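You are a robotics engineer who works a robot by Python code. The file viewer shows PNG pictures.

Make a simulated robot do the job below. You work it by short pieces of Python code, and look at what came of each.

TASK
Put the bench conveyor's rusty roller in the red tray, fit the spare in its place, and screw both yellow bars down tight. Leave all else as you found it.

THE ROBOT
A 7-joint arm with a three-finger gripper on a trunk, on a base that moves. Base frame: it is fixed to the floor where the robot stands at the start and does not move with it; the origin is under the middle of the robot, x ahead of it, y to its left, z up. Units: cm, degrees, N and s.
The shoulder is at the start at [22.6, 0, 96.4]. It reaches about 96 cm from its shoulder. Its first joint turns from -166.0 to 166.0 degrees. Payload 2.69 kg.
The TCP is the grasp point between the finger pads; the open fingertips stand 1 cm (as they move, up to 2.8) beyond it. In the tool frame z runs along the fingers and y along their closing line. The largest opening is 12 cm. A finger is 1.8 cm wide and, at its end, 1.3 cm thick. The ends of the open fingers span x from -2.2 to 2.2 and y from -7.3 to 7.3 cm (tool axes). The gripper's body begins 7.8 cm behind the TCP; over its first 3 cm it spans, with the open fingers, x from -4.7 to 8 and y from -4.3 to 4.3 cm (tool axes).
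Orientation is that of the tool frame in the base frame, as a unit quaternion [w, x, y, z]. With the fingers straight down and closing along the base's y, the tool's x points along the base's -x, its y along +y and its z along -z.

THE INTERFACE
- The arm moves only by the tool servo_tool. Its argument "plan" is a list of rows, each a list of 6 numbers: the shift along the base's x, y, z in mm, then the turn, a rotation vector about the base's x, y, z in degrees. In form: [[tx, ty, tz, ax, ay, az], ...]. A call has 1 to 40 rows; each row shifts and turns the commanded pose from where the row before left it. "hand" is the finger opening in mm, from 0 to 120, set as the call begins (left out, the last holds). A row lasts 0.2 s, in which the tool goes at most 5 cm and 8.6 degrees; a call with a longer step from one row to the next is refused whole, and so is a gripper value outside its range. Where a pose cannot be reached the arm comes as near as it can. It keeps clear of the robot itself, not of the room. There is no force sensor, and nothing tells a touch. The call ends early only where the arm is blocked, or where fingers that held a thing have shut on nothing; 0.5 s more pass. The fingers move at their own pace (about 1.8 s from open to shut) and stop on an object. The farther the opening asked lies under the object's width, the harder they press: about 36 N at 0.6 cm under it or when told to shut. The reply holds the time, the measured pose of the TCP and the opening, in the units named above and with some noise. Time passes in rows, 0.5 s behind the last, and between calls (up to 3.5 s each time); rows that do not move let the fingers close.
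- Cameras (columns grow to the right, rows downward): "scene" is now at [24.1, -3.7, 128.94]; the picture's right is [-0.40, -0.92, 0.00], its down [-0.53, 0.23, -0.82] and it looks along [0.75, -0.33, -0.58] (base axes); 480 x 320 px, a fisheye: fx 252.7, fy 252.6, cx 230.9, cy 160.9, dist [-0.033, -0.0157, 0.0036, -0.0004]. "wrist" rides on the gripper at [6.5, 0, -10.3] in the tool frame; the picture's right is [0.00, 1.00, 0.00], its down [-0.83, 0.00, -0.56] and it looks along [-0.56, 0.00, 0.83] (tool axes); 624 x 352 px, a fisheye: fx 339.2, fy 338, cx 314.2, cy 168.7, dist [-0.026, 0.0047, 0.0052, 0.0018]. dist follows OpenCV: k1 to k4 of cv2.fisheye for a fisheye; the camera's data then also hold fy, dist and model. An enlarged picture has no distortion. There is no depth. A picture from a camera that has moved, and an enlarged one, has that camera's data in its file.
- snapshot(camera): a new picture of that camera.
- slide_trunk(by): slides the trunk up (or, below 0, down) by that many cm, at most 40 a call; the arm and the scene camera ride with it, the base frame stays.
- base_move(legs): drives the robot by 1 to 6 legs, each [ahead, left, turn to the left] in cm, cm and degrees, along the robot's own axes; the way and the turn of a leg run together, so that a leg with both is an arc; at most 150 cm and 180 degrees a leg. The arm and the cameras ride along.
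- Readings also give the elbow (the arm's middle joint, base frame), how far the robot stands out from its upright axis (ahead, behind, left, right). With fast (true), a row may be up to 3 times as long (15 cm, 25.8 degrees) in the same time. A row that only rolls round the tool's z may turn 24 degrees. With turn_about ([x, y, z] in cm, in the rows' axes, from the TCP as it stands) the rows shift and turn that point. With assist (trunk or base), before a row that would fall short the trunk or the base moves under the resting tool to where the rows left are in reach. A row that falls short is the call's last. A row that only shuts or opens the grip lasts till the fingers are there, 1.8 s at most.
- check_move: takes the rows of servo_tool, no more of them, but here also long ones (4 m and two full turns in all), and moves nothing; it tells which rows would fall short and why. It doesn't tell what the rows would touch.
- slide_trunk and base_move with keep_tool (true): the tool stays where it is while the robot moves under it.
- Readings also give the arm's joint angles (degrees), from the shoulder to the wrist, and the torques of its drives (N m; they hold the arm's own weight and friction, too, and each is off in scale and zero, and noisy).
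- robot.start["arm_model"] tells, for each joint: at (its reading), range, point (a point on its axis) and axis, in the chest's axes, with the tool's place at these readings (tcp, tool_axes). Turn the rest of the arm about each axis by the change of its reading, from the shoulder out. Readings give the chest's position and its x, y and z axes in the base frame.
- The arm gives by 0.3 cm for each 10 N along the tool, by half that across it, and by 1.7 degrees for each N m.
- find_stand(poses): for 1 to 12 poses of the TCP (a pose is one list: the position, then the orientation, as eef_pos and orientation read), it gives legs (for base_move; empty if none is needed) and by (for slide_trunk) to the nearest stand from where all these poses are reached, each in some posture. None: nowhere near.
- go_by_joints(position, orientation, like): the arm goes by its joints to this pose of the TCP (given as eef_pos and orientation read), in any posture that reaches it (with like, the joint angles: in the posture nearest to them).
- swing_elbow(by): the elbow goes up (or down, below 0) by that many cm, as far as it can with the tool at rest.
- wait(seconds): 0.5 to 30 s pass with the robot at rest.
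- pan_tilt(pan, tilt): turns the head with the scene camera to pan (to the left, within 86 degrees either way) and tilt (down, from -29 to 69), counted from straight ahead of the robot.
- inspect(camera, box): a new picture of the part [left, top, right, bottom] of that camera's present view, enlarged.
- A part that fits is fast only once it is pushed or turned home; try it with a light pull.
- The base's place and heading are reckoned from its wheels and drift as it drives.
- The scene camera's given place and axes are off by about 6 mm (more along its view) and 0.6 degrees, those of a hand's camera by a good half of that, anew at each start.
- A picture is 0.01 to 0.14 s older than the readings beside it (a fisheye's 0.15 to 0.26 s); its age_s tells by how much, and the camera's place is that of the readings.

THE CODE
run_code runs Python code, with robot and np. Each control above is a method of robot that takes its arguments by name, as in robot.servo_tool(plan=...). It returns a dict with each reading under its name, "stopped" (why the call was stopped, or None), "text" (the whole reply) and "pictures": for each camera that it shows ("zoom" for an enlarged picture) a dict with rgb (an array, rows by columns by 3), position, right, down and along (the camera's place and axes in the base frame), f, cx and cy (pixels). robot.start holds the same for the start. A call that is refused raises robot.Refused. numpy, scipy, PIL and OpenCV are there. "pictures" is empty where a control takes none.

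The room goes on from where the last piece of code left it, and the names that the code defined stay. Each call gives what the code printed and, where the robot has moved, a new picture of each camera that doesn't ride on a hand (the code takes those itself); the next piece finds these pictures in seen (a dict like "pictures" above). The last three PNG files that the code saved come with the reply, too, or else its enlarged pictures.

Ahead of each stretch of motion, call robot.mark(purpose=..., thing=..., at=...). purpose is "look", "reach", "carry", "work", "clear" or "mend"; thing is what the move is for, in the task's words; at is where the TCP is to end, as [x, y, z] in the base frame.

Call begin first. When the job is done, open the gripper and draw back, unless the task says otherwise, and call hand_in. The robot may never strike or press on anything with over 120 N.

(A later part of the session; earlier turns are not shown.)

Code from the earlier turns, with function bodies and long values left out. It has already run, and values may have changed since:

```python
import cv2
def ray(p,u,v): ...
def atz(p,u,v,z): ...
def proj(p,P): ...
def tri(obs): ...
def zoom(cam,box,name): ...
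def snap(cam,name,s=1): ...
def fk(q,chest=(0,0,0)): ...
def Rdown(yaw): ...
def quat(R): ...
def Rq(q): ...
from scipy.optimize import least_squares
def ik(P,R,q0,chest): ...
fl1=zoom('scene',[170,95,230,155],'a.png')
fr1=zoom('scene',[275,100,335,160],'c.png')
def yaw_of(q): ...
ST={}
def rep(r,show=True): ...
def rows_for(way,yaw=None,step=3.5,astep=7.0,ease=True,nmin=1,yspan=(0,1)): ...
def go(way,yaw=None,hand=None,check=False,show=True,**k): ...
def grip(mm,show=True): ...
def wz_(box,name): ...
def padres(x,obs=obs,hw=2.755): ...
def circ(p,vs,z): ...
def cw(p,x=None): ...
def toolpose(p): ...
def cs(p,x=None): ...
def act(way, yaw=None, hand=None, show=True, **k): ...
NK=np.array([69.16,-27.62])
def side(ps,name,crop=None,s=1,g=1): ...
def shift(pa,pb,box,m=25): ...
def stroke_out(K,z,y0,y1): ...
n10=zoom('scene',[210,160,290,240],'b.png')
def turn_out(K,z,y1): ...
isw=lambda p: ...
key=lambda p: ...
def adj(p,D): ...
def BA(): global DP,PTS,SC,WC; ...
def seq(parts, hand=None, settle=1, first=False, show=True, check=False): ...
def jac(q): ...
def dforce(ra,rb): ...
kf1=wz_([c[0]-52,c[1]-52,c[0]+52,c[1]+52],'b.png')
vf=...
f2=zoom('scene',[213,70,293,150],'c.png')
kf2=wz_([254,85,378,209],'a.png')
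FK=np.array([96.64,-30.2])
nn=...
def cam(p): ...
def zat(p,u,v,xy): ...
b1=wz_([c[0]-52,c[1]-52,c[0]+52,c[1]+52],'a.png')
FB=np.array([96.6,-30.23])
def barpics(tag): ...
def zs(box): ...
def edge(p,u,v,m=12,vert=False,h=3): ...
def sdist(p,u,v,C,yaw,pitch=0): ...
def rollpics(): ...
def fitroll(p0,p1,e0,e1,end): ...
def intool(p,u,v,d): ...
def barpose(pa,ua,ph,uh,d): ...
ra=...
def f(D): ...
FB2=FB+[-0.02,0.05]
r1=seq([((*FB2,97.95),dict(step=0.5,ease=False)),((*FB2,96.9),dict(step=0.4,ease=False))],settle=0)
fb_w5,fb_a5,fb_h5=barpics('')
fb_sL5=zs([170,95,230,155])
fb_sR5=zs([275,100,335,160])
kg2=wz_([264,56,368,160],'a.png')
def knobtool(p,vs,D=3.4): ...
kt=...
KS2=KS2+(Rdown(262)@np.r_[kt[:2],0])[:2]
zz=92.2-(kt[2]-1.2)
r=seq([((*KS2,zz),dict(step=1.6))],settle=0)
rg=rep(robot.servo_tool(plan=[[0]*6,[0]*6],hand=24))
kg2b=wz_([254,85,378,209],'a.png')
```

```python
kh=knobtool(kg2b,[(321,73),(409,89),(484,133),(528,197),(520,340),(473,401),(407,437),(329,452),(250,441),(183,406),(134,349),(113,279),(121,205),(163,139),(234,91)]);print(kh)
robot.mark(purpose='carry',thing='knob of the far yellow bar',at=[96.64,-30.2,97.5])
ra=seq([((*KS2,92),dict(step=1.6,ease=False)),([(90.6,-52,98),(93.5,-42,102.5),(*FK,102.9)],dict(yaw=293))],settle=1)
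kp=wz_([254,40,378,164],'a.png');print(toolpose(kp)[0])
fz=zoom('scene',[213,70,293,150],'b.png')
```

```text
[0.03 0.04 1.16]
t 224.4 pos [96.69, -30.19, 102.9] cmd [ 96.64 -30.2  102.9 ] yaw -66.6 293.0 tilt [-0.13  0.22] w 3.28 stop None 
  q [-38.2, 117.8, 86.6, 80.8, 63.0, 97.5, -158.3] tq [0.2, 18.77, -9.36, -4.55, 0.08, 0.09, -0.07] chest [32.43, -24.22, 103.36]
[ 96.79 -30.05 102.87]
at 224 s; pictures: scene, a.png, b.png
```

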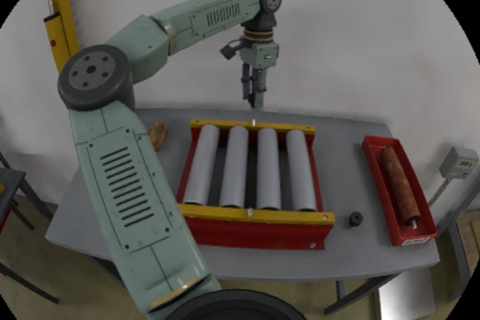

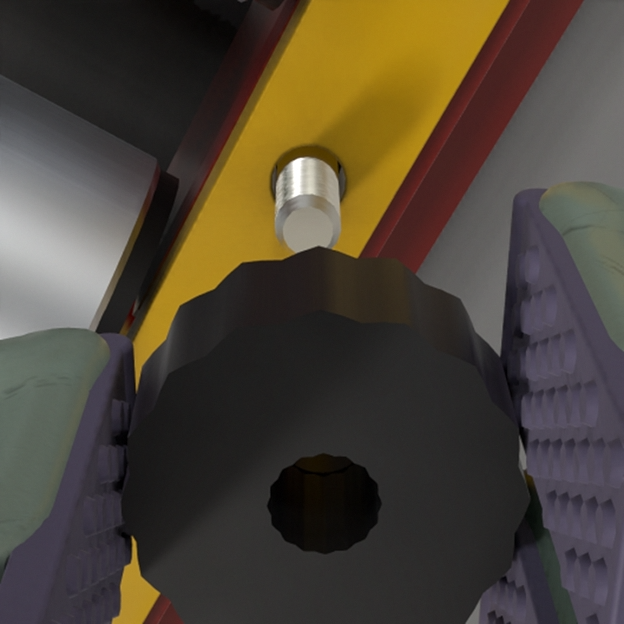

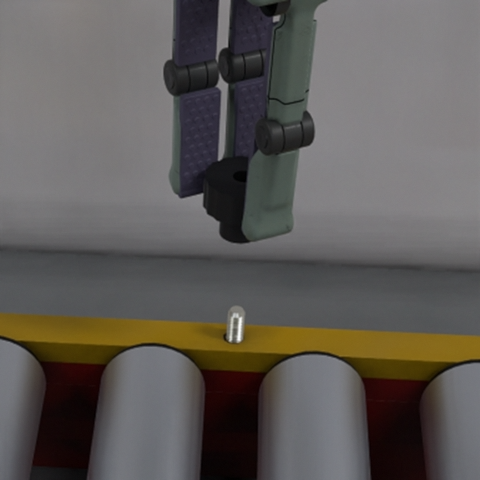

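```python
for d in (8.0,8.1,8.2): print(intool(kp,308,230,d))
print('ref b1',intool(b1,320,410,3.97),'ref fb_a5',intool(fb_a5,323,486,0.3))
st=intool(kp,308,230,8.1);dl=(Rq(ra['orientation'])@np.r_[st[:2]-kh[:2],4.2])[:2];print(dl)
print('scene: knob',atz(cs(fz),240,177,102.9-1.16),'stud',atz(cs(fz),236,311,94.8))
```

```text
[-0.09 -0.08  8.  ]
[-0.13 -0.08  8.1 ]
[-0.16 -0.08  8.2 ]
ref b1 [-0.04 -0.04  3.97] ref fb_a5 [ 0.04 -0.    0.3 ]
[-0.06 -0.17]
scene: knob [ 96.99 -29.88 101.74] stud [ 96.7  -30.12  94.8 ]
at 224 s; pictures: none, as the robot has not moved
```

```python
FK2=FK+[-0.06,-0.16]
ra=seq([((*FK2,99.2),dict(step=1.5))],settle=0)
fz=zoom('scene',[213,70,293,150],'b.png');side([nn,fz],'b.png',(170,200,320,380),4,2)
kp2=wz_([254,40,378,164],'a.png');print(toolpose(kp2)[0])
```

```text
t 225.6 pos [96.56, -30.32, 99.31] cmd [ 96.58 -30.36  99.2 ] yaw -66.8 293.0 tilt [-0.16 -0.03] w 3.28 stop None 
  q [-39.1, 115.5, 88.3, 84.6, 64.6, 93.8, -159.8] tq [-0.11, 18.42, -9.64, -4.37, 0.05, 0.02, -0.06] chest [32.43, -24.21, 103.36]
[ 96.72 -30.46  99.38]
at 226 s; pictures: scene, b.png, a.png
```

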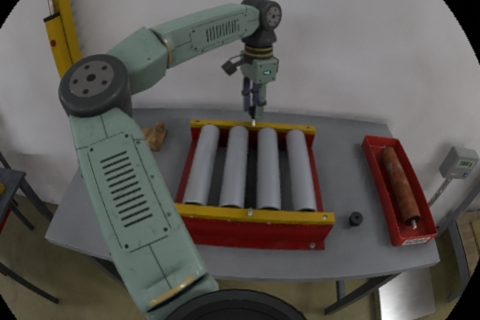

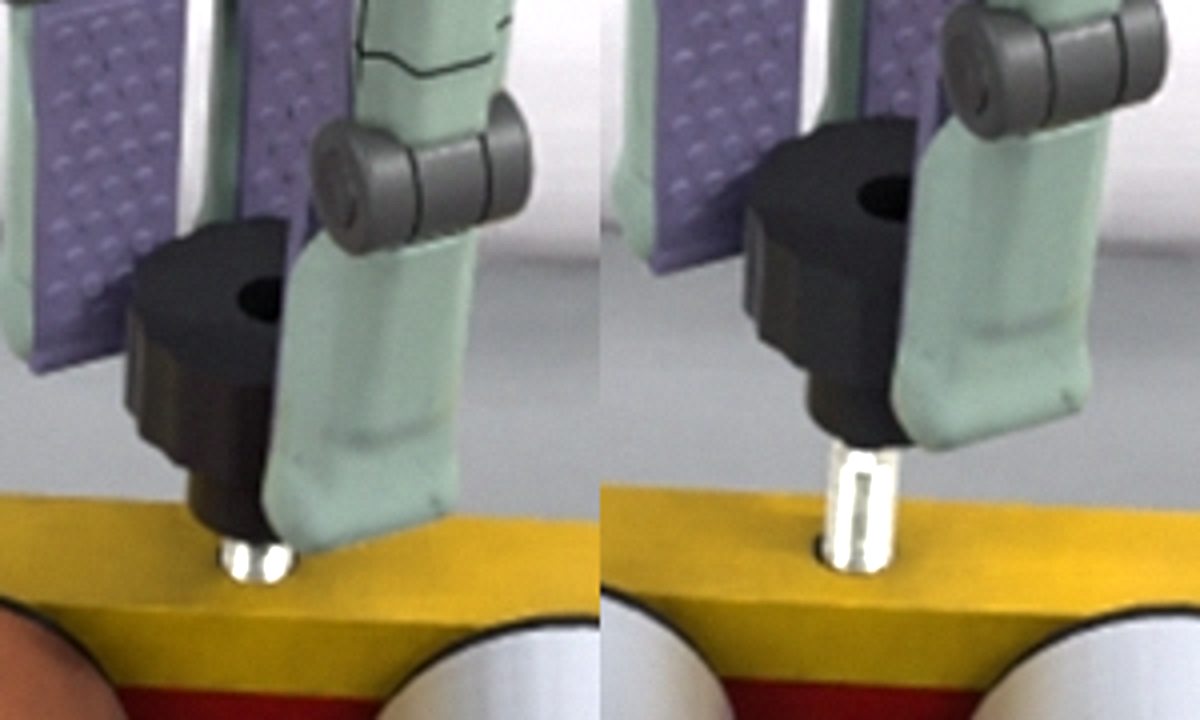

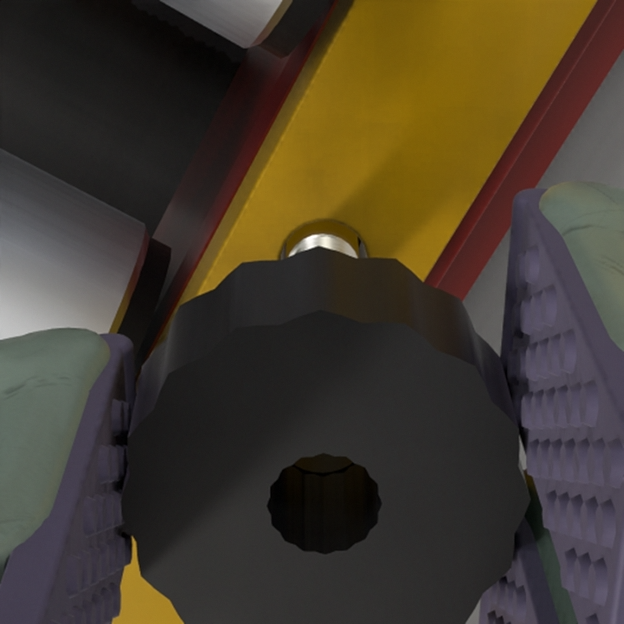

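```python
print(intool(kp2,323,234,6.25))
FK2=FK2+[0.02,0.06]
r=seq([((*FK2,97.9),dict(step=0.35,ease=False))],settle=0);print(dforce(ra,r))
if r['eef_pos'][2]<98.25:
    r=seq([((*FK2,97.35),dict(step=0.3,ease=False))],settle=0);print(dforce(ra,r))
fz1=zoom('scene',[213,70,293,150],'b.png');side([nn,fz1],'b.png',(170,200,320,380),4,2)
kp3=wz_([254,85,378,209],'a.png');print(toolpose(kp3)[0])
```

```text
[0.49 0.07 6.25]
t 226.8 pos [96.67, -30.31, 98.03] cmd [ 96.6 -30.3  97.9] yaw -66.8 293.0 tilt [-0.16 -0.03] w 3.28 stop None 
  q [-39.4, 114.6, 89.1, 85.8, 65.3, 92.6, -160.2] tq [-0.27, 18.28, -9.73, -3.96, 0.01, -0.04, -0.05] chest [32.43, -24.21, 103.36]
[-0.09 -0.19 -0.3 ]
t 227.3 pos [96.63, -30.17, 97.72] cmd [ 96.6  -30.3   97.35] yaw -66.7 293.0 tilt [-0.06 -0.1 ] w 3.28 stop None 
  q [-39.3, 114.5, 89.4, 85.8, 65.5, 92.4, -160.2] tq [0.76, 15.43, -7.92, -3.13, 0.04, -0.9, -0.09] chest [32.22, -24.21, 103.44]
[ 2.48 -2.68 -7.59]
[ 96.55 -30.32  97.71]
at 227 s; pictures: scene, b.png, a.png
```

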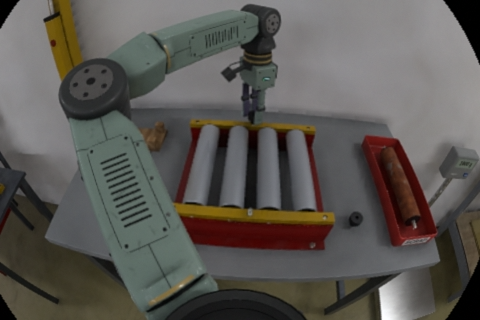

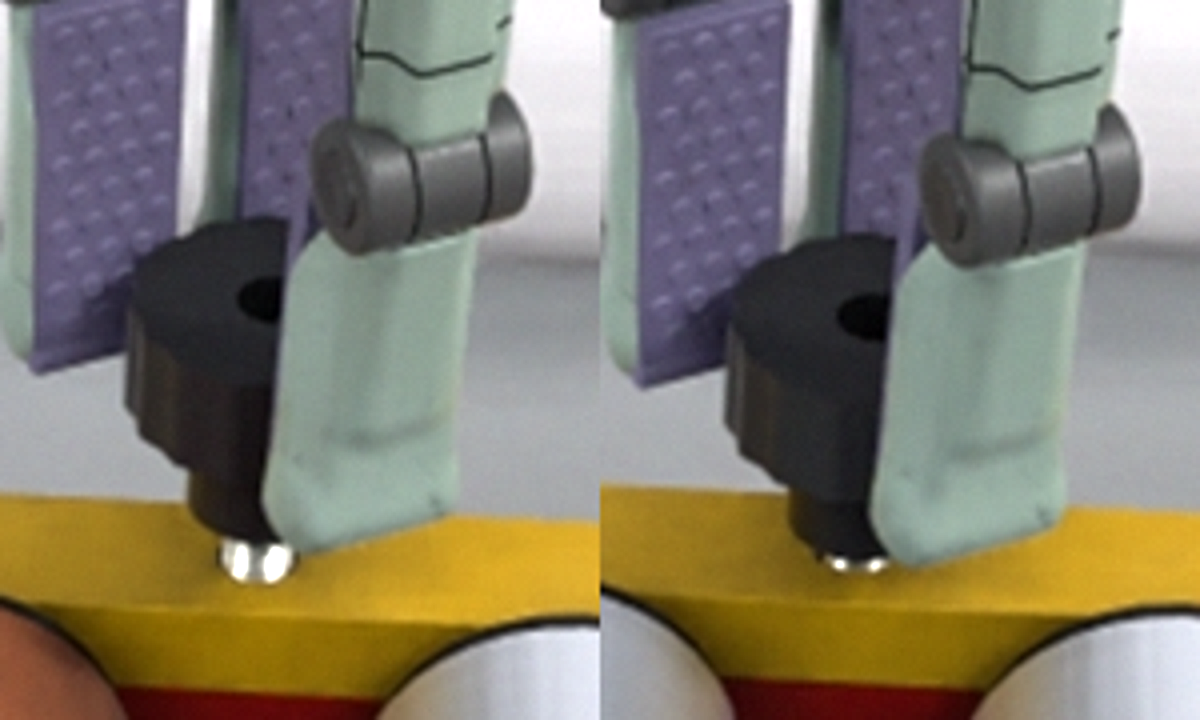

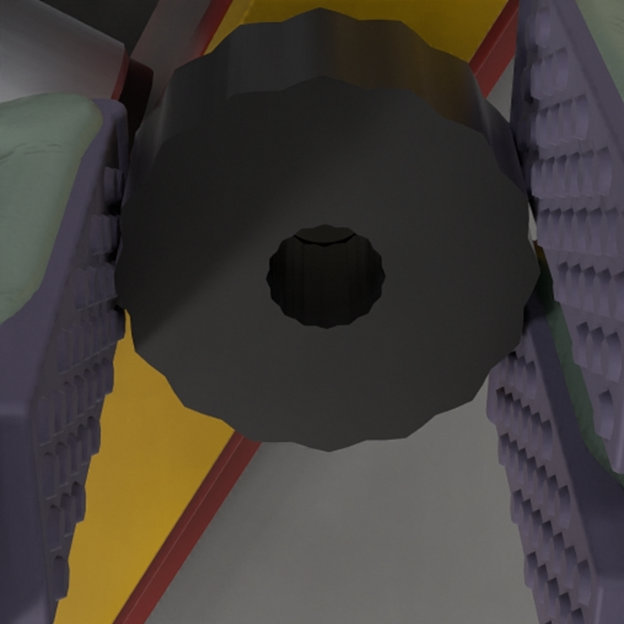

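```python
robot.mark(purpose='work',thing='knob of the far yellow bar',at=[96.62,-30.24,97.05])
FK=np.array([96.62,-30.24])
ra=seq([((*FK,97.28),dict(yaw=-30,astep=20))],settle=0)
r=seq([((*FK,97.8),{})],settle=1);print(dforce(ra,r))
fz2=zoom('scene',[213,70,293,150],'b.png');side([f2,fz2],'b.png',(170,200,320,380),4,2)
kp4=wz_([254,85,378,209],'a.png');print(toolpose(kp4)[0])
```

```text
t 231.9 pos [96.6, -30.33, 97.68] cmd [ 96.62 -30.24  97.28] yaw -29.8 -30.0 tilt [-0.25 -0.05] w 3.28 stop None 
  q [-38.2, 103.3, 77.9, 86.1, 77.1, 102.7, 159.2] tq [0.43, 16.81, -8.73, -1.15, -0.14, -0.06, 0.04] chest [32.42, -24.42, 103.46]
t 232.3 pos [96.6, -30.33, 97.68] cmd [ 96.62 -30.24  97.8 ] yaw -29.8 -30.0 tilt [-0.25 -0.05] w 3.28 stop None 
  q [-38.2, 103.3, 77.8, 86.1, 77.0, 102.8, 159.1] tq [-0.08, 21.29, -12.73, -2.76, 0.1, -0.06, -0.06] chest [32.38, -24.27, 103.57]
[ 1.05  0.86 11.3 ]
[ 96.71 -30.22  97.54]
at 232 s; pictures: scene, b.png, a.png
```

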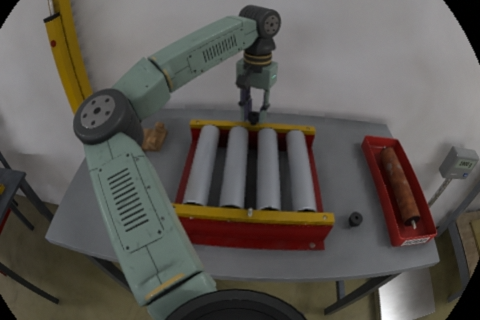

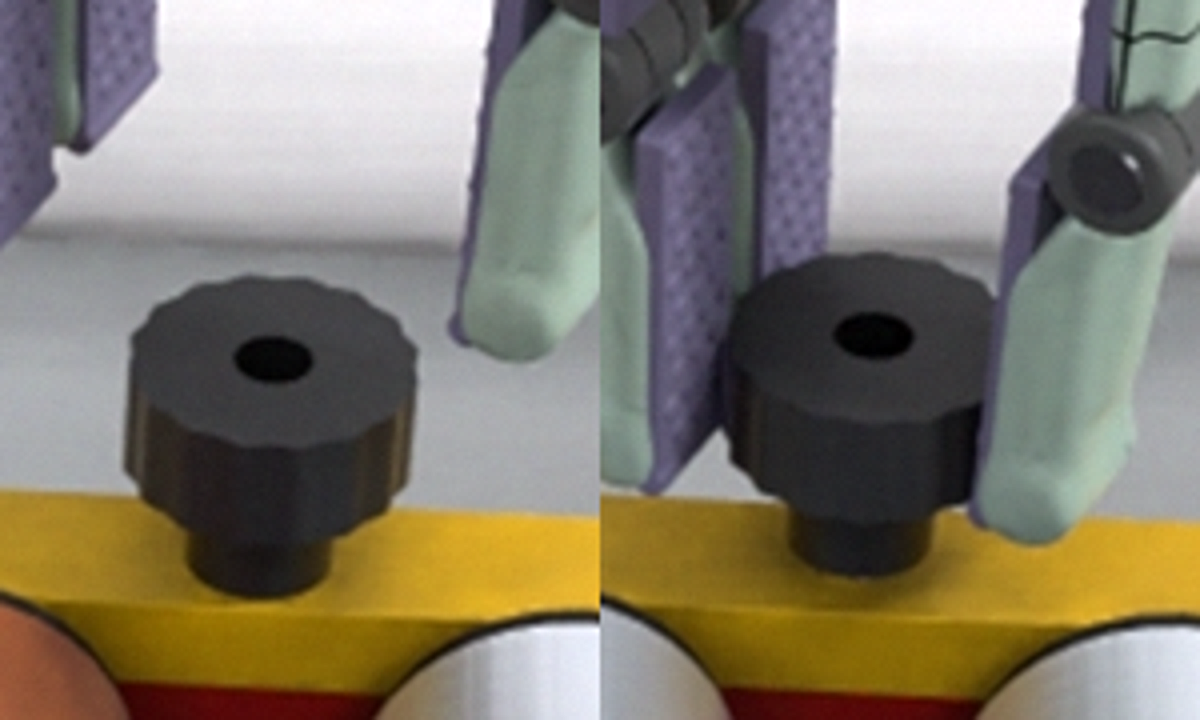

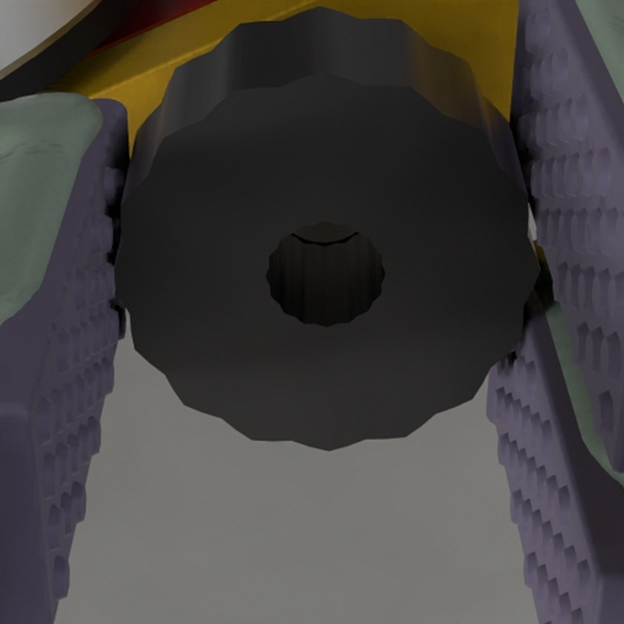

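```python
def stroke_in(K,z,y0,y1,astep=22):
    act((*K,z),yaw=y0,hand=46,astep=23.5,show=False)
    return seq([((*K,z-0.125*abs(y1-y0)/360),dict(yaw=y1,astep=astep))],hand=24,first=True,settle=0)
z=97.4
for i in range(2):
    r=stroke_in(FK,z,293,-30);z-=0.112
    fz=zoom('scene',[213,70,293,150],'b.png')
    print('gap',-(shift(f2,fz,(220,275,258,305))[1]-shift(f2,fz,(260,345,370,400))[1])/18)
    if r['stopped'] or abs(r['joint torques'][6])>0.3: break
side([f2,fz],'b.png',(170,200,320,380),4,2)
```

```text
t 242.0 pos [96.71, -30.24, 97.35] cmd [ 96.62 -30.24  97.29] yaw -29.9 -30.0 tilt [0.25 0.05] w 3.33 stop None 
  q [-38.2, 102.8, 77.6, 86.3, 77.7, 102.8, 159.1] tq [0.05, 18.86, -10.62, -1.88, -0.06, -0.03, 0.02] chest [32.44, -24.38, 103.45]
gap 0.2776862250434028
t 251.9 pos [96.59, -30.22, 97.26] cmd [ 96.62 -30.24  97.18] yaw -29.9 -30.0 tilt [ 0.22 -0.06] w 3.33 stop None 
  q [-38.3, 102.8, 77.8, 86.5, 77.9, 102.6, 159.0] tq [0.08, 18.86, -10.59, -1.75, 0.01, -0.13, -0.03] chest [32.43, -24.38, 103.48]
gap 0.16583082411024305
at 252 s; pictures: scene, b.png
```

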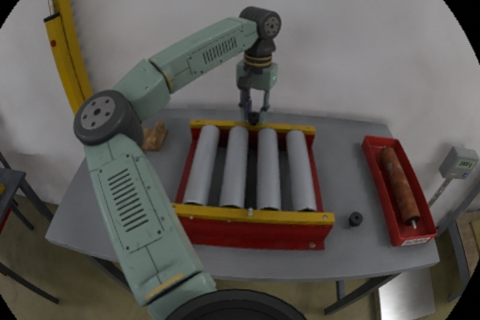

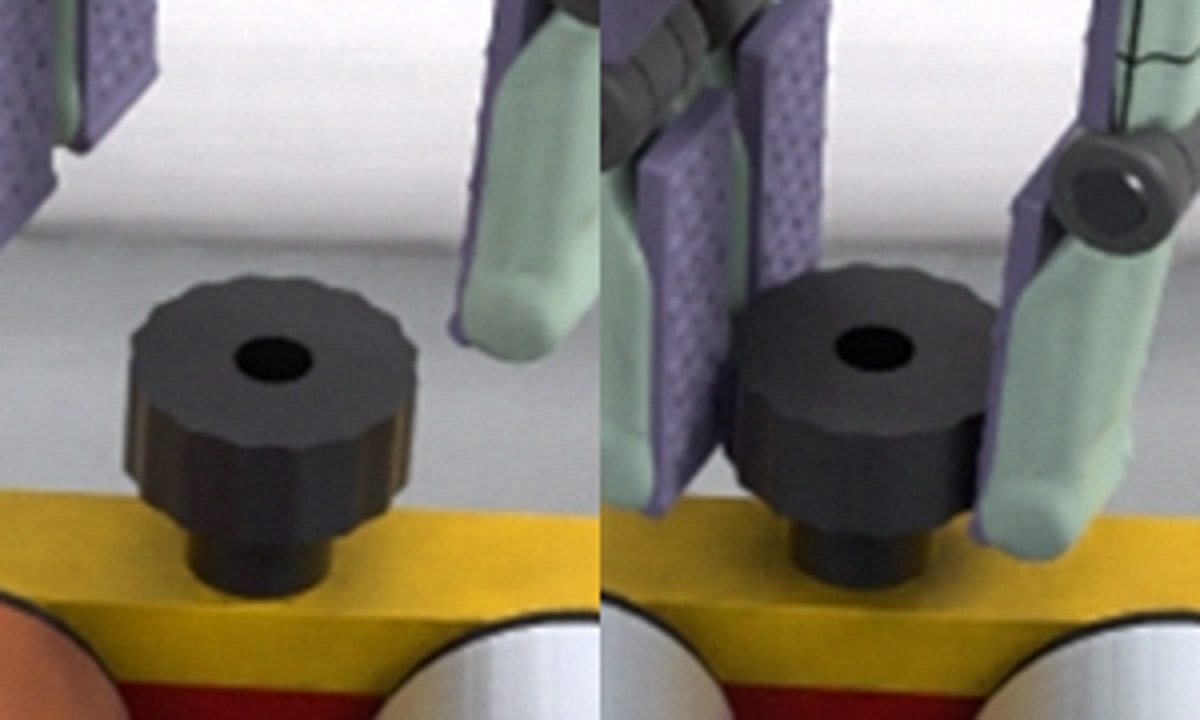

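```python
r=stroke_in(FK,z,293,-30);z-=0.112
fz=zoom('scene',[213,70,293,150],'b.png')
gapF=lambda fz:-(shift(f2,fz,(220,275,258,305))[1]-shift(f2,fz,(260,345,370,400))[1])/18
print('gap',gapF(fz))
side([f2,fz],'b.png',(170,200,320,380),4,2)
```

```text
t 261.3 pos [96.76, -30.28, 97.02] cmd [ 96.62 -30.24  97.06] yaw -29.9 -30.0 tilt [-0.03 -0.11] w 3.28 stop None 
  q [-37.9, 101.3, 76.3, 86.4, 79.3, 104.0, 158.9] tq [-0.46, 18.73, -10.4, -1.16, -0.45, 0.52, 0.05] chest [32.45, -24.39, 103.44]
gap 0.05365329318576389
at 261 s; pictures: scene, b.png
```

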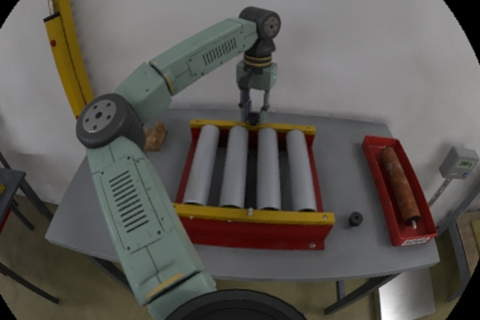

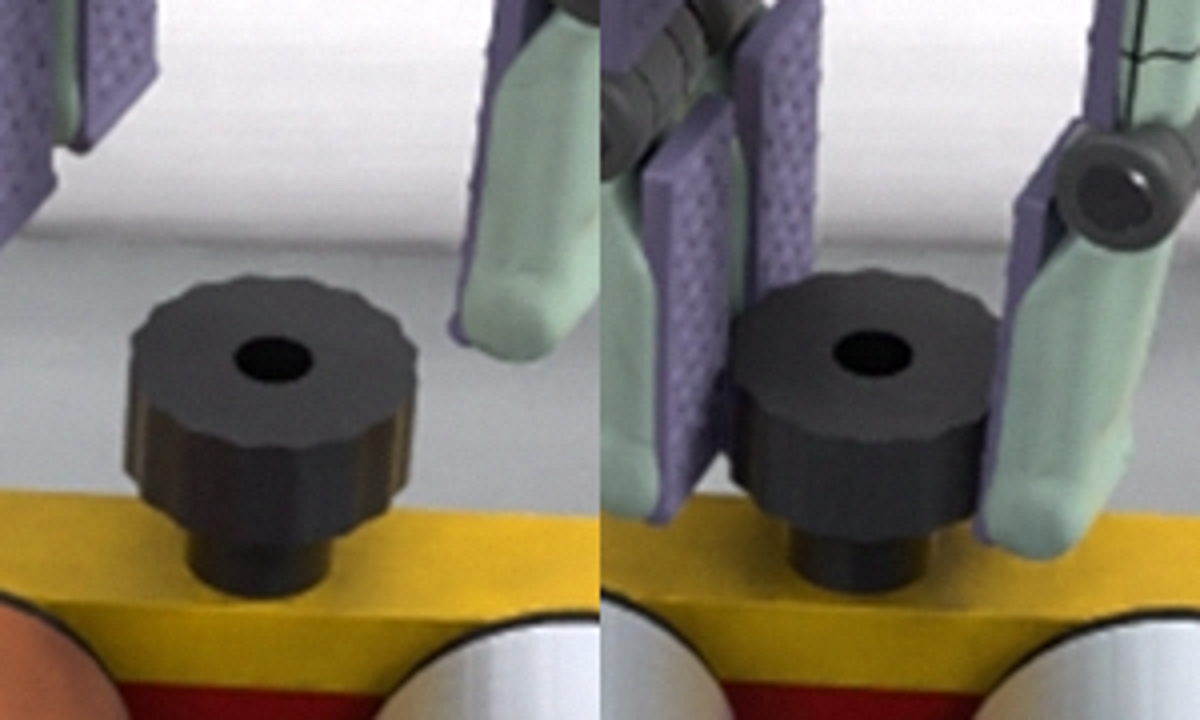

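```python
r=stroke_in(FK,97.06,293,183)
log=[wz_([254,85,378,209],'a.png')]
while ST['yaw']>-15 and abs(r['joint torques'][6])<0.35 and not r['stopped']:
    r=seq([((*FK,ST['P'][2]-0.005),dict(yaw=ST['yaw']-15,astep=8,ease=False))],settle=0,show=False)
    print(ST['yaw'],round(yaw_of(r['orientation'])%360,1),r['joint torques'],r['grip_width'],r['eef_pos'])
    log.append(wz_([254,85,378,209],'a.png'))
side(log[-3:],'a.png',s=0.7,g=1.6)
fz=zoom('scene',[213,70,293,150],'b.png');side([f2,fz],'b.png',(170,200,320,380),4,2)
```

```text
t 268.6 pos [96.45, -30.14, 97.17] cmd [ 96.62 -30.24  97.02] yaw -176.8 183.0 tilt [ 0.12 -0.11] w 3.34 stop None 
  q [-39.2, 105.5, 80.7, 87.0, 74.8, 99.6, -53.4] tq [1.26, 18.73, -10.87, -3.13, 0.33, -0.83, 0.0] chest [32.48, -24.26, 103.42]
168.0 168.1 [1.37, 19.0, -11.24, -3.22, 0.32, -0.89, 0.01] 3.34 [96.46, -30.11, 97.16]
153.0 152.8 [1.92, 18.71, -11.14, -2.79, 0.18, -1.14, -0.02] 3.29 [96.49, -30.09, 97.16]
138.0 138.3 [2.15, 19.38, -11.11, -2.85, -0.06, -1.17, 0.13] 3.32 [96.63, -30.06, 97.03]
123.0 123.6 [1.92, 18.99, -11.19, -1.43, -0.17, -0.63, 0.39] 3.32 [96.66, -30.06, 97.03]
at 271 s; pictures: scene, a.png, b.png
```

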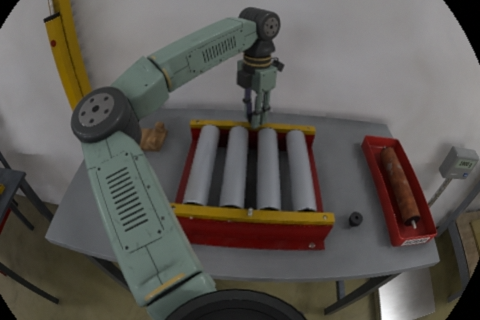

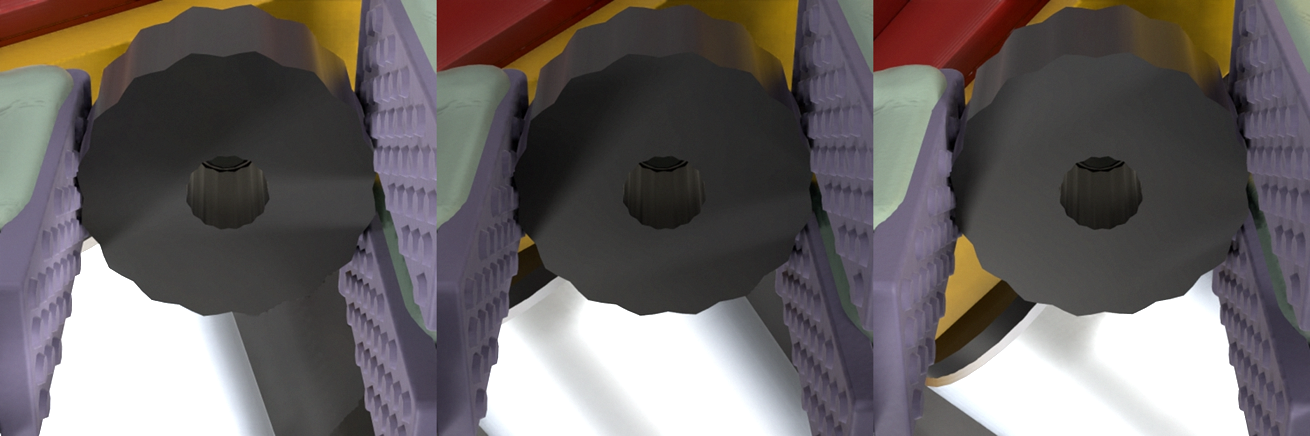

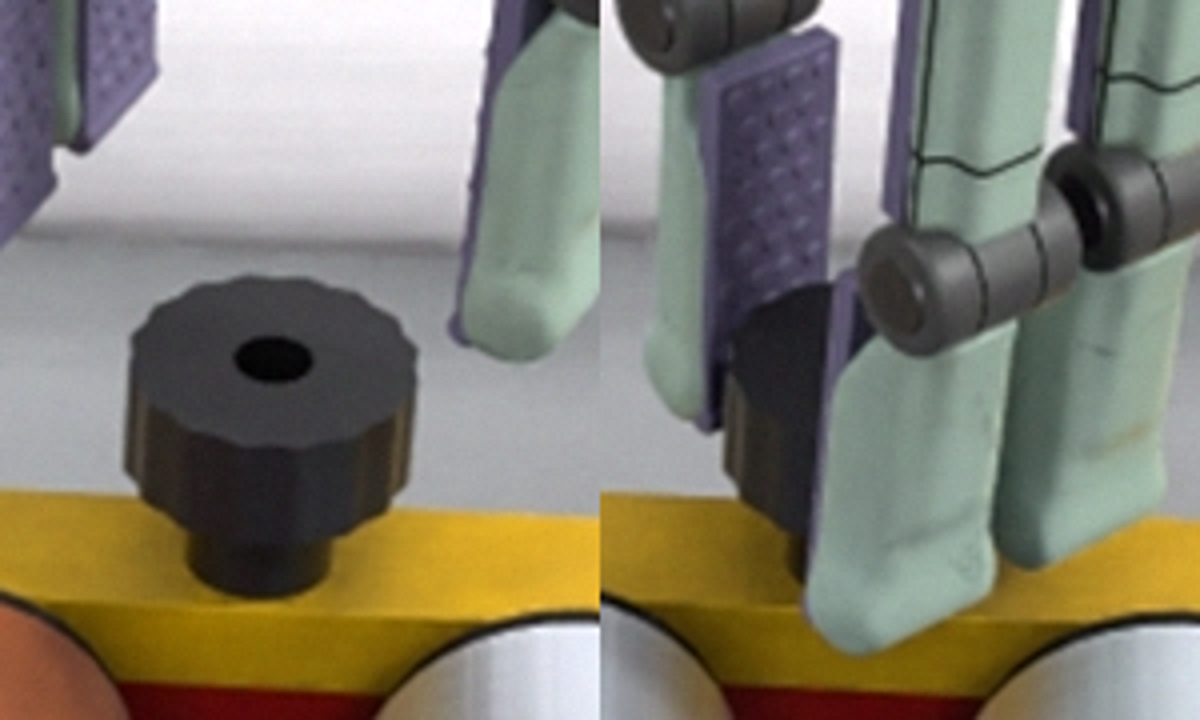

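```python
def phase(p):
    # lobe phase of the knob's bore in the hand's frame (degrees, mod 22.5), from the top face's far rim
    t,Rt=toolpose(p);c=cw(p);g=p['rgb'].astype(np.float32);best=None
    out=[]
    for a in np.arange(135,226,1.0):
        rr=np.arange(1.45,1.95,0.01)
        uv=np.array([proj(c,t+Rt@np.array([0.03+q*np.cos(np.radians(a)),0.03+q*np.sin(np.radians(a)),1.17])) for q in rr],np.float32)
        v=cv2.remap(g,uv[None,:,0],uv[None,:,1],cv2.INTER_LINEAR)[0];d=np.linalg.norm(v[2:]-v[:-2],axis=1)
        out.append((a,rr[1+np.argmax(d)]))
    a,q=np.array(out).T;A=np.c_[np.ones(len(a)),np.cos(np.radians(a)),np.sin(np.radians(a)),np.cos(np.radians(16*a)),np.sin(np.radians(16*a))]
    so=least_squares(lambda x:A@x-q,[1.65,0,0,0,0],loss='cauchy',f_scale=.03).x
    return round(np.degrees(np.arctan2(so[4],so[3]))/16%22.5,1),round(np.hypot(so[3],so[4]),3)
print([phase(p) for p in log],'orig',phase(kf2),(-29.8-phase(kf2)[0])%22.5)
for i in range(3):
    r=seq([((*FK,ST['P'][2]),dict(yaw=ST['yaw']-10,astep=5,ease=False))],settle=0,show=False)
    log.append(wz_([254,85,378,209],'a.png'));y=yaw_of(r['orientation'])%360;ph=phase(log[-1])
    print(ST['yaw'],round(y,1),r['joint torques'],r['grip_width'],ph,round((y-ph[0])%22.5,1))
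    if r['stopped'] or abs(r['joint torques'][6])>1.3: break
side(log[-3:],'a.png',s=0.7,g=1.6)
```

```text
[(np.float64(8.7), np.float64(0.036)), (np.float64(8.8), np.float64(0.035)), (np.float64(8.8), np.float64(0.035)), (np.float64(8.7), np.float64(0.035)), (np.float64(8.7), np.float64(0.035))] orig (np.float64(9.4), np.float64(0.035)) 5.799999999999997
113.0 113.9 [0.71, 18.71, -10.92, -1.23, -0.08, -0.39, 0.49] 3.24 (np.float64(6.0), np.float64(0.033)) 17.9
103.0 103.6 [0.48, 19.91, -11.51, -1.21, -0.6, 0.48, 0.42] 3.24 (np.float64(7.3), np.float64(0.024)) 6.3
93.0 94.0 [-1.05, 20.11, -11.1, -2.95, 0.29, 0.55, 0.66] 3.24 (np.float64(13.0), np.float64(0.056)) 13.5
at 274 s; pictures: scene, a.png
```

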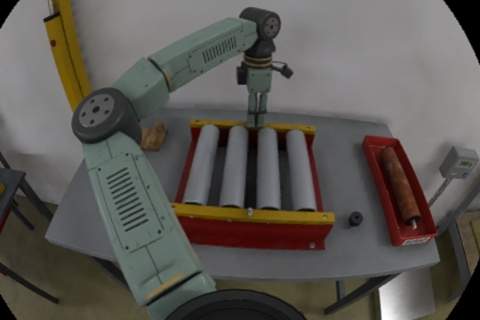

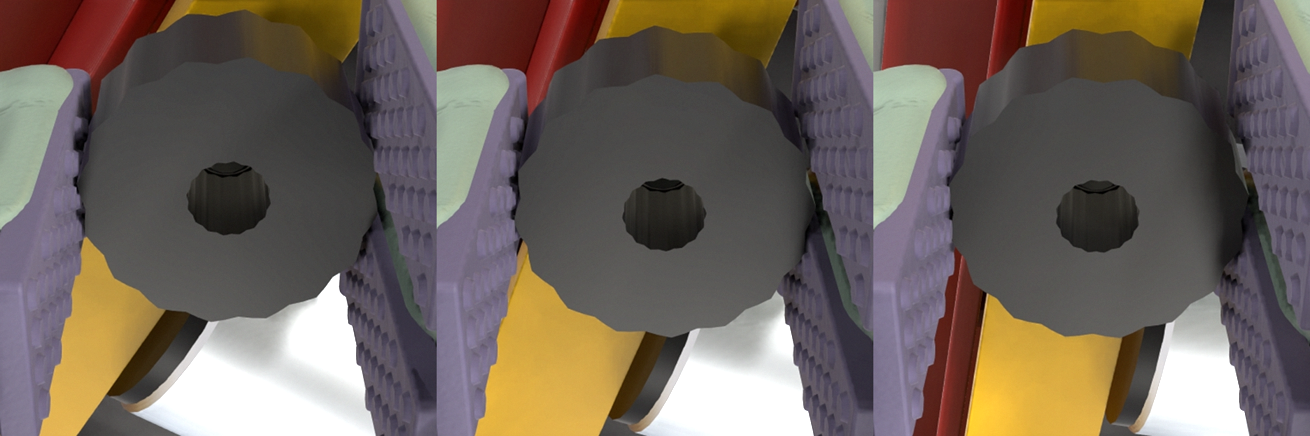

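```python
for i in range(2):
    r=seq([((*FK,ST['P'][2]),dict(yaw=ST['yaw']-10,astep=5,ease=False))],settle=0,show=False)
    log.append(wz_([254,85,378,209],'a.png'));y=yaw_of(r['orientation'])%360
    print(ST['yaw'],round(y,1),r['joint torques'],r['grip_width'])
    if r['stopped'] or abs(r['joint torques'][6])>1.3: break
side(log[-3:],'a.png',s=0.7,g=1.6)
```

```text
83.0 84.3 [0.05, 19.78, -11.61, -2.13, 0.16, -0.04, 0.64] 3.31
73.0 73.6 [-0.63, 20.24, -11.16, -2.71, 0.15, 0.4, 0.27] 3.31
at 276 s; pictures: scene, a.png
```

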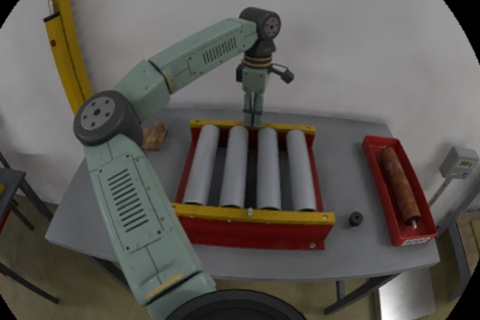

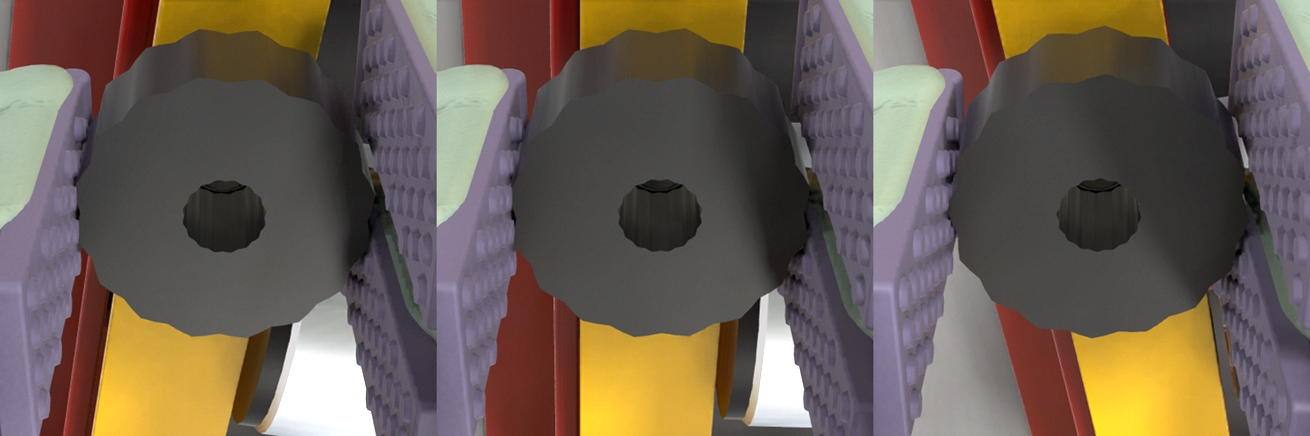

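```python
for i in range(2):
    r=seq([((*FK,ST['P'][2]),dict(yaw=ST['yaw']-11,astep=5.5,ease=False))],settle=0,show=False)
    log.append(wz_([254,85,378,209],'a.png'));y=yaw_of(r['orientation'])%360
    print(ST['yaw'],round(y,1),r['joint torques'],r['grip_width'])
    if r['stopped'] or abs(r['joint torques'][6])>1.3: break
side(log[-3:],'a.png',s=0.7,g=1.6)
```

```text
62.0 62.7 [0.31, 22.14, -12.05, -3.28, 0.09, 0.27, 0.33] 3.26
51.0 52.6 [0.05, 22.04, -12.04, -3.34, 1.06, -0.5, 0.72] 3.26
at 277 s; pictures: scene, a.png
```

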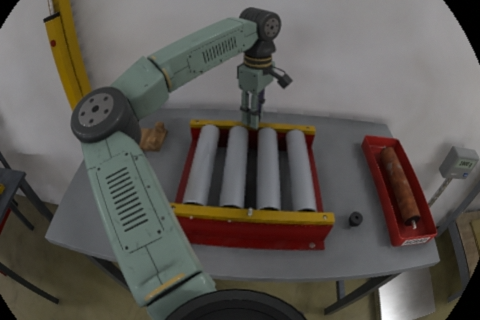

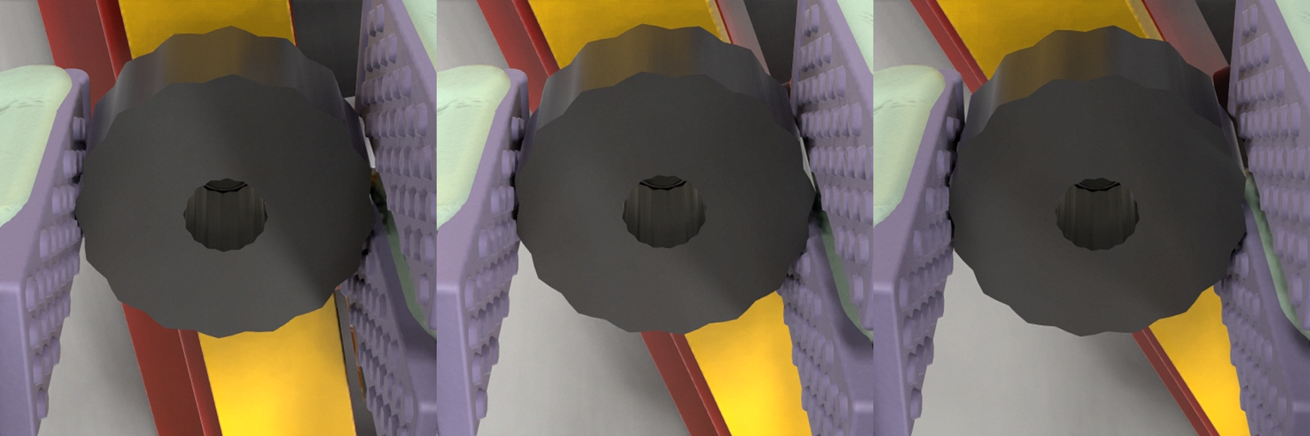

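```python
robot.mark(purpose='clear',thing='knob of the far yellow bar',at=[96.62,-30.24,101])
r=seq([((*FK,100.5),dict(step=2,ease=False))],hand=48,first=True,settle=0)
KS1=np.array([70.0,-53.05])
robot.mark(purpose='reach',thing='knob of the near yellow bar',at=[70,-53.05,89.0])
r=seq([([(94,-32.5,102),(83,-42.5,102),(71.5,-52,98),(*KS1,92.2)],dict(yaw=235,astep=8.5,ease=False,yspan=(0,0.95)))],settle=2)
kg1=wz_([264,56,368,160],'a.png');print(toolpose(kg1)[0])
fz=zoom('scene',[213,70,293,150],'b.png');side([f2,fz],'b.png',(170,200,320,380),4,2);print(gapF(fz))
```

```text
t 279.5 pos [96.68, -30.26, 100.51] cmd [ 96.62 -30.24 100.5 ] yaw 51.1 51.0 tilt [-0.15  0.05] w 4.77 stop None 
  q [-37.5, 106.7, 77.5, 83.3, 74.2, 104.0, 79.5] tq [-0.23, 18.91, -9.64, -2.28, -0.01, 0.01, -0.04] chest [32.35, -24.33, 103.35]
t 284.6 pos [69.92, -52.98, 92.26] cmd [ 70.   -53.05  92.2 ] yaw -124.7 235.0 tilt [-0.11  0.2 ] w 4.77 stop None 
  q [-18.0, 112.4, 82.2, 120.5, 66.7, 85.3, -158.2] tq [-0.31, 12.91, -9.38, -3.98, 0.09, -0.03, 0.02] chest [32.48, -24.27, 103.32]
[ 69.99 -52.94  92.31]
-0.002524481879340278
at 285 s; pictures: scene, a.png, b.png
```

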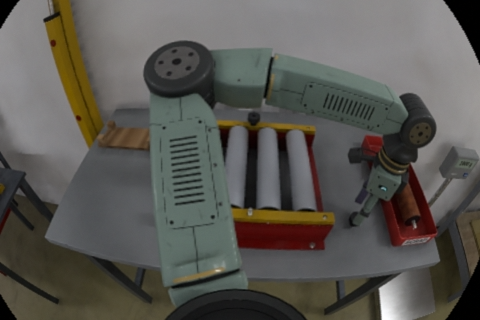

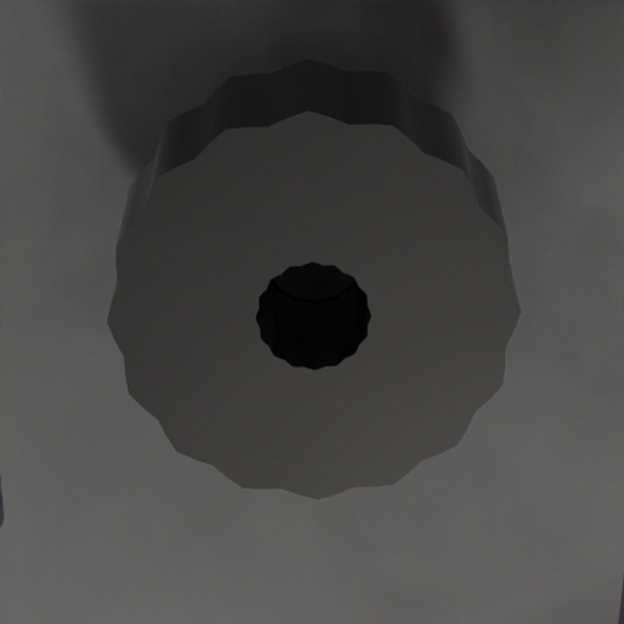

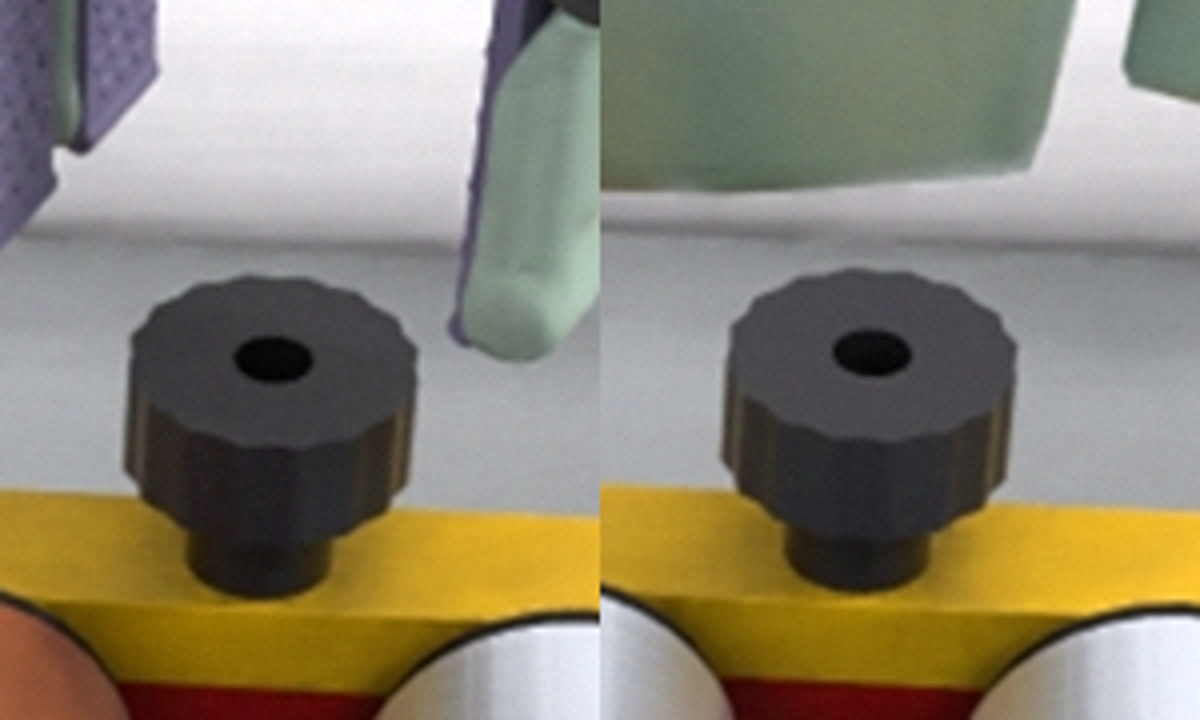

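```python
kt=knobtool(kg1,[(309,111),(393,126),(465,169),(508,236),(521,311),(503,385),(457,445),(393,485),(318,499),(242,488),(176,450),(128,392),(107,319),(117,244),(157,176),(226,129)]);print(kt)
KS1=KS1+(Rdown(235)@np.r_[kt[:2]-[0.02,0.02],0])[:2];zz=92.2-(kt[2]-1.2);print(KS1,zz)
r=seq([((*KS1,zz),dict(step=1.6))],settle=0)
rg=rep(robot.servo_tool(plan=[[0]*6,[0]*6],hand=24));print(dforce(r,rg))
kg1b=wz_([254,85,378,209],'c.png')
if 3.1<rg['grip_width']<3.5:
    robot.mark(purpose='carry',thing='knob of the near yellow bar',at=[69.16,-27.62,97.5])
    ra=seq([((*KS1,92),dict(step=1.6,ease=False)),([(69.95,-51.7,98),(69.6,-41,102.5),(*NK,102.9)],dict(yaw=268))],settle=1)
    kp=wz_([254,40,378,164],'a.png');print(toolpose(kp)[0])
    nz=zoom('scene',[210,160,290,240],'b.png')
```

```text
[-0.02 -0.04  4.36]
[ 69.92 -53.05] 89.04448239558842
t 285.4 pos [69.83, -53.12, 89.08] cmd [ 69.92 -53.05  89.04] yaw -124.8 235.0 tilt [-0.11  0.2 ] w 4.77 stop None 
  q [-17.3, 109.9, 85.9, 122.2, 70.9, 83.0, -159.6] tq [-0.3, 13.42, -9.55, -3.37, 0.01, 0.01, 0.05] chest [32.41, -24.34, 103.55]
t 286.5 pos [69.83, -53.12, 89.07] cmd [ 69.92 -53.05  89.04] yaw -124.7 235.0 tilt [-0.11  0.2 ] w 3.29 stop None 
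  q [-17.3, 109.9, 85.9, 122.2, 70.9, 83.0, -159.6] tq [-0.04, 13.64, -9.39, -3.57, 0.0, 0.1, -0.03] chest [32.41, -24.33, 103.55]
[0.06 0.22 0.16]
t 289.9 pos [69.06, -27.65, 102.93] cmd [ 69.16 -27.62 102.9 ] yaw -91.8 268.0 tilt [0.08 0.24] w 3.29 stop None 
  q [-68.4, 110.3, 53.5, 132.5, 50.1, 100.2, -162.6] tq [0.51, 11.08, -6.84, -6.24, 0.09, 0.18, -0.08] chest [32.27, -24.45, 103.39]
[ 68.99 -27.53 102.96]
at 290 s; pictures: scene, c.png, a.png, b.png
```

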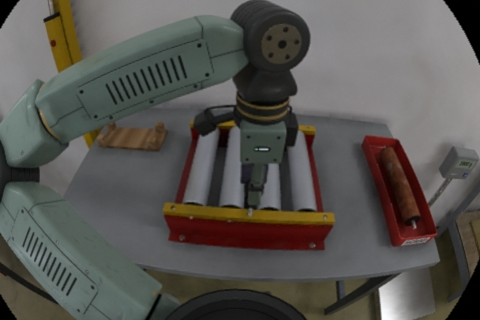

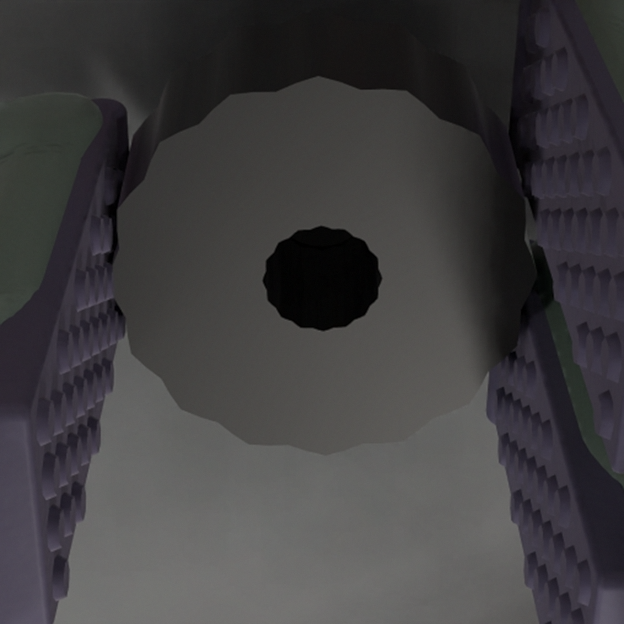

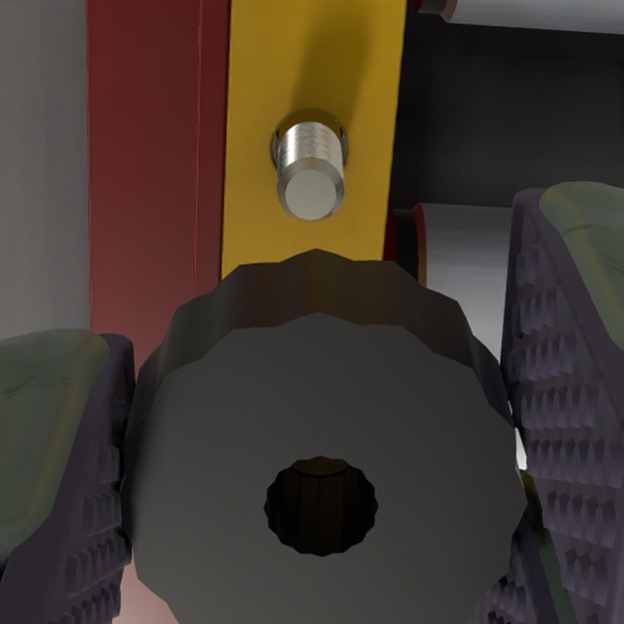

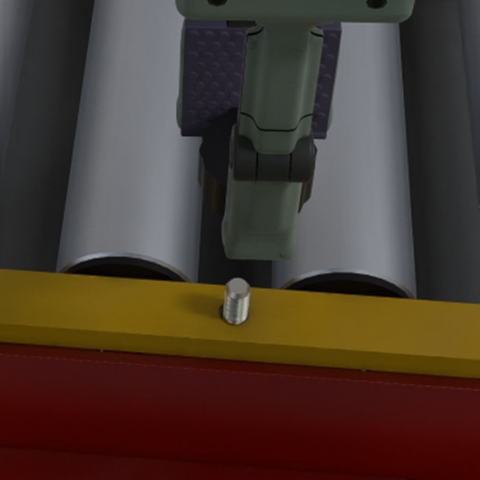

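```python
kh=knobtool(kg1b,[(318,76),(406,91),(481,135),(525,200),(517,343),(470,404),(404,440),(326,455),(247,444),(180,409),(131,352),(110,282),(118,207),(160,142),(231,94)]);print(kh)
st=intool(kp,311,194,8.12);print(st);dl=(Rq(ra['orientation'])@np.r_[st[:2]-kh[:2],4.2])[:2];print(dl)
print('scene: knob',atz(cs(nz),257.5,157,102.93-1.16),'stud',atz(cs(nz),237.5,287,94.8))
```

```text
[0.02 0.01 1.13]
[ 0.3  -0.05  8.12]
[-0.05  0.3 ]
scene: knob [ 68.96 -27.83 101.77] stud [ 69.11 -27.62  94.8 ]
at 290 s; pictures: none, as the robot has not moved
```

```python
NK2=NK+[-0.02,0.24]
ra=seq([((*NK2,99.2),dict(step=1.5))],settle=0)
nz=zoom('scene',[210,160,290,240],'b.png');side([n10,nz],'b.png',(170,180,320,380),4,2)
kp2=wz_([254,40,378,164],'a.png');print(toolpose(kp2)[0])
```

```text
t 291.2 pos [69.1, -27.45, 99.34] cmd [ 69.14 -27.38  99.2 ] yaw -91.8 268.0 tilt [0.08 0.24] w 3.29 stop None 
  q [-69.2, 108.4, 57.9, 136.5, 54.2, 96.9, -162.9] tq [-0.24, 10.45, -6.98, -5.54, 0.09, 0.02, -0.05] chest [32.27, -24.46, 103.39]
[ 69.21 -27.33  99.26]
at 291 s; pictures: scene, b.png, a.png
```

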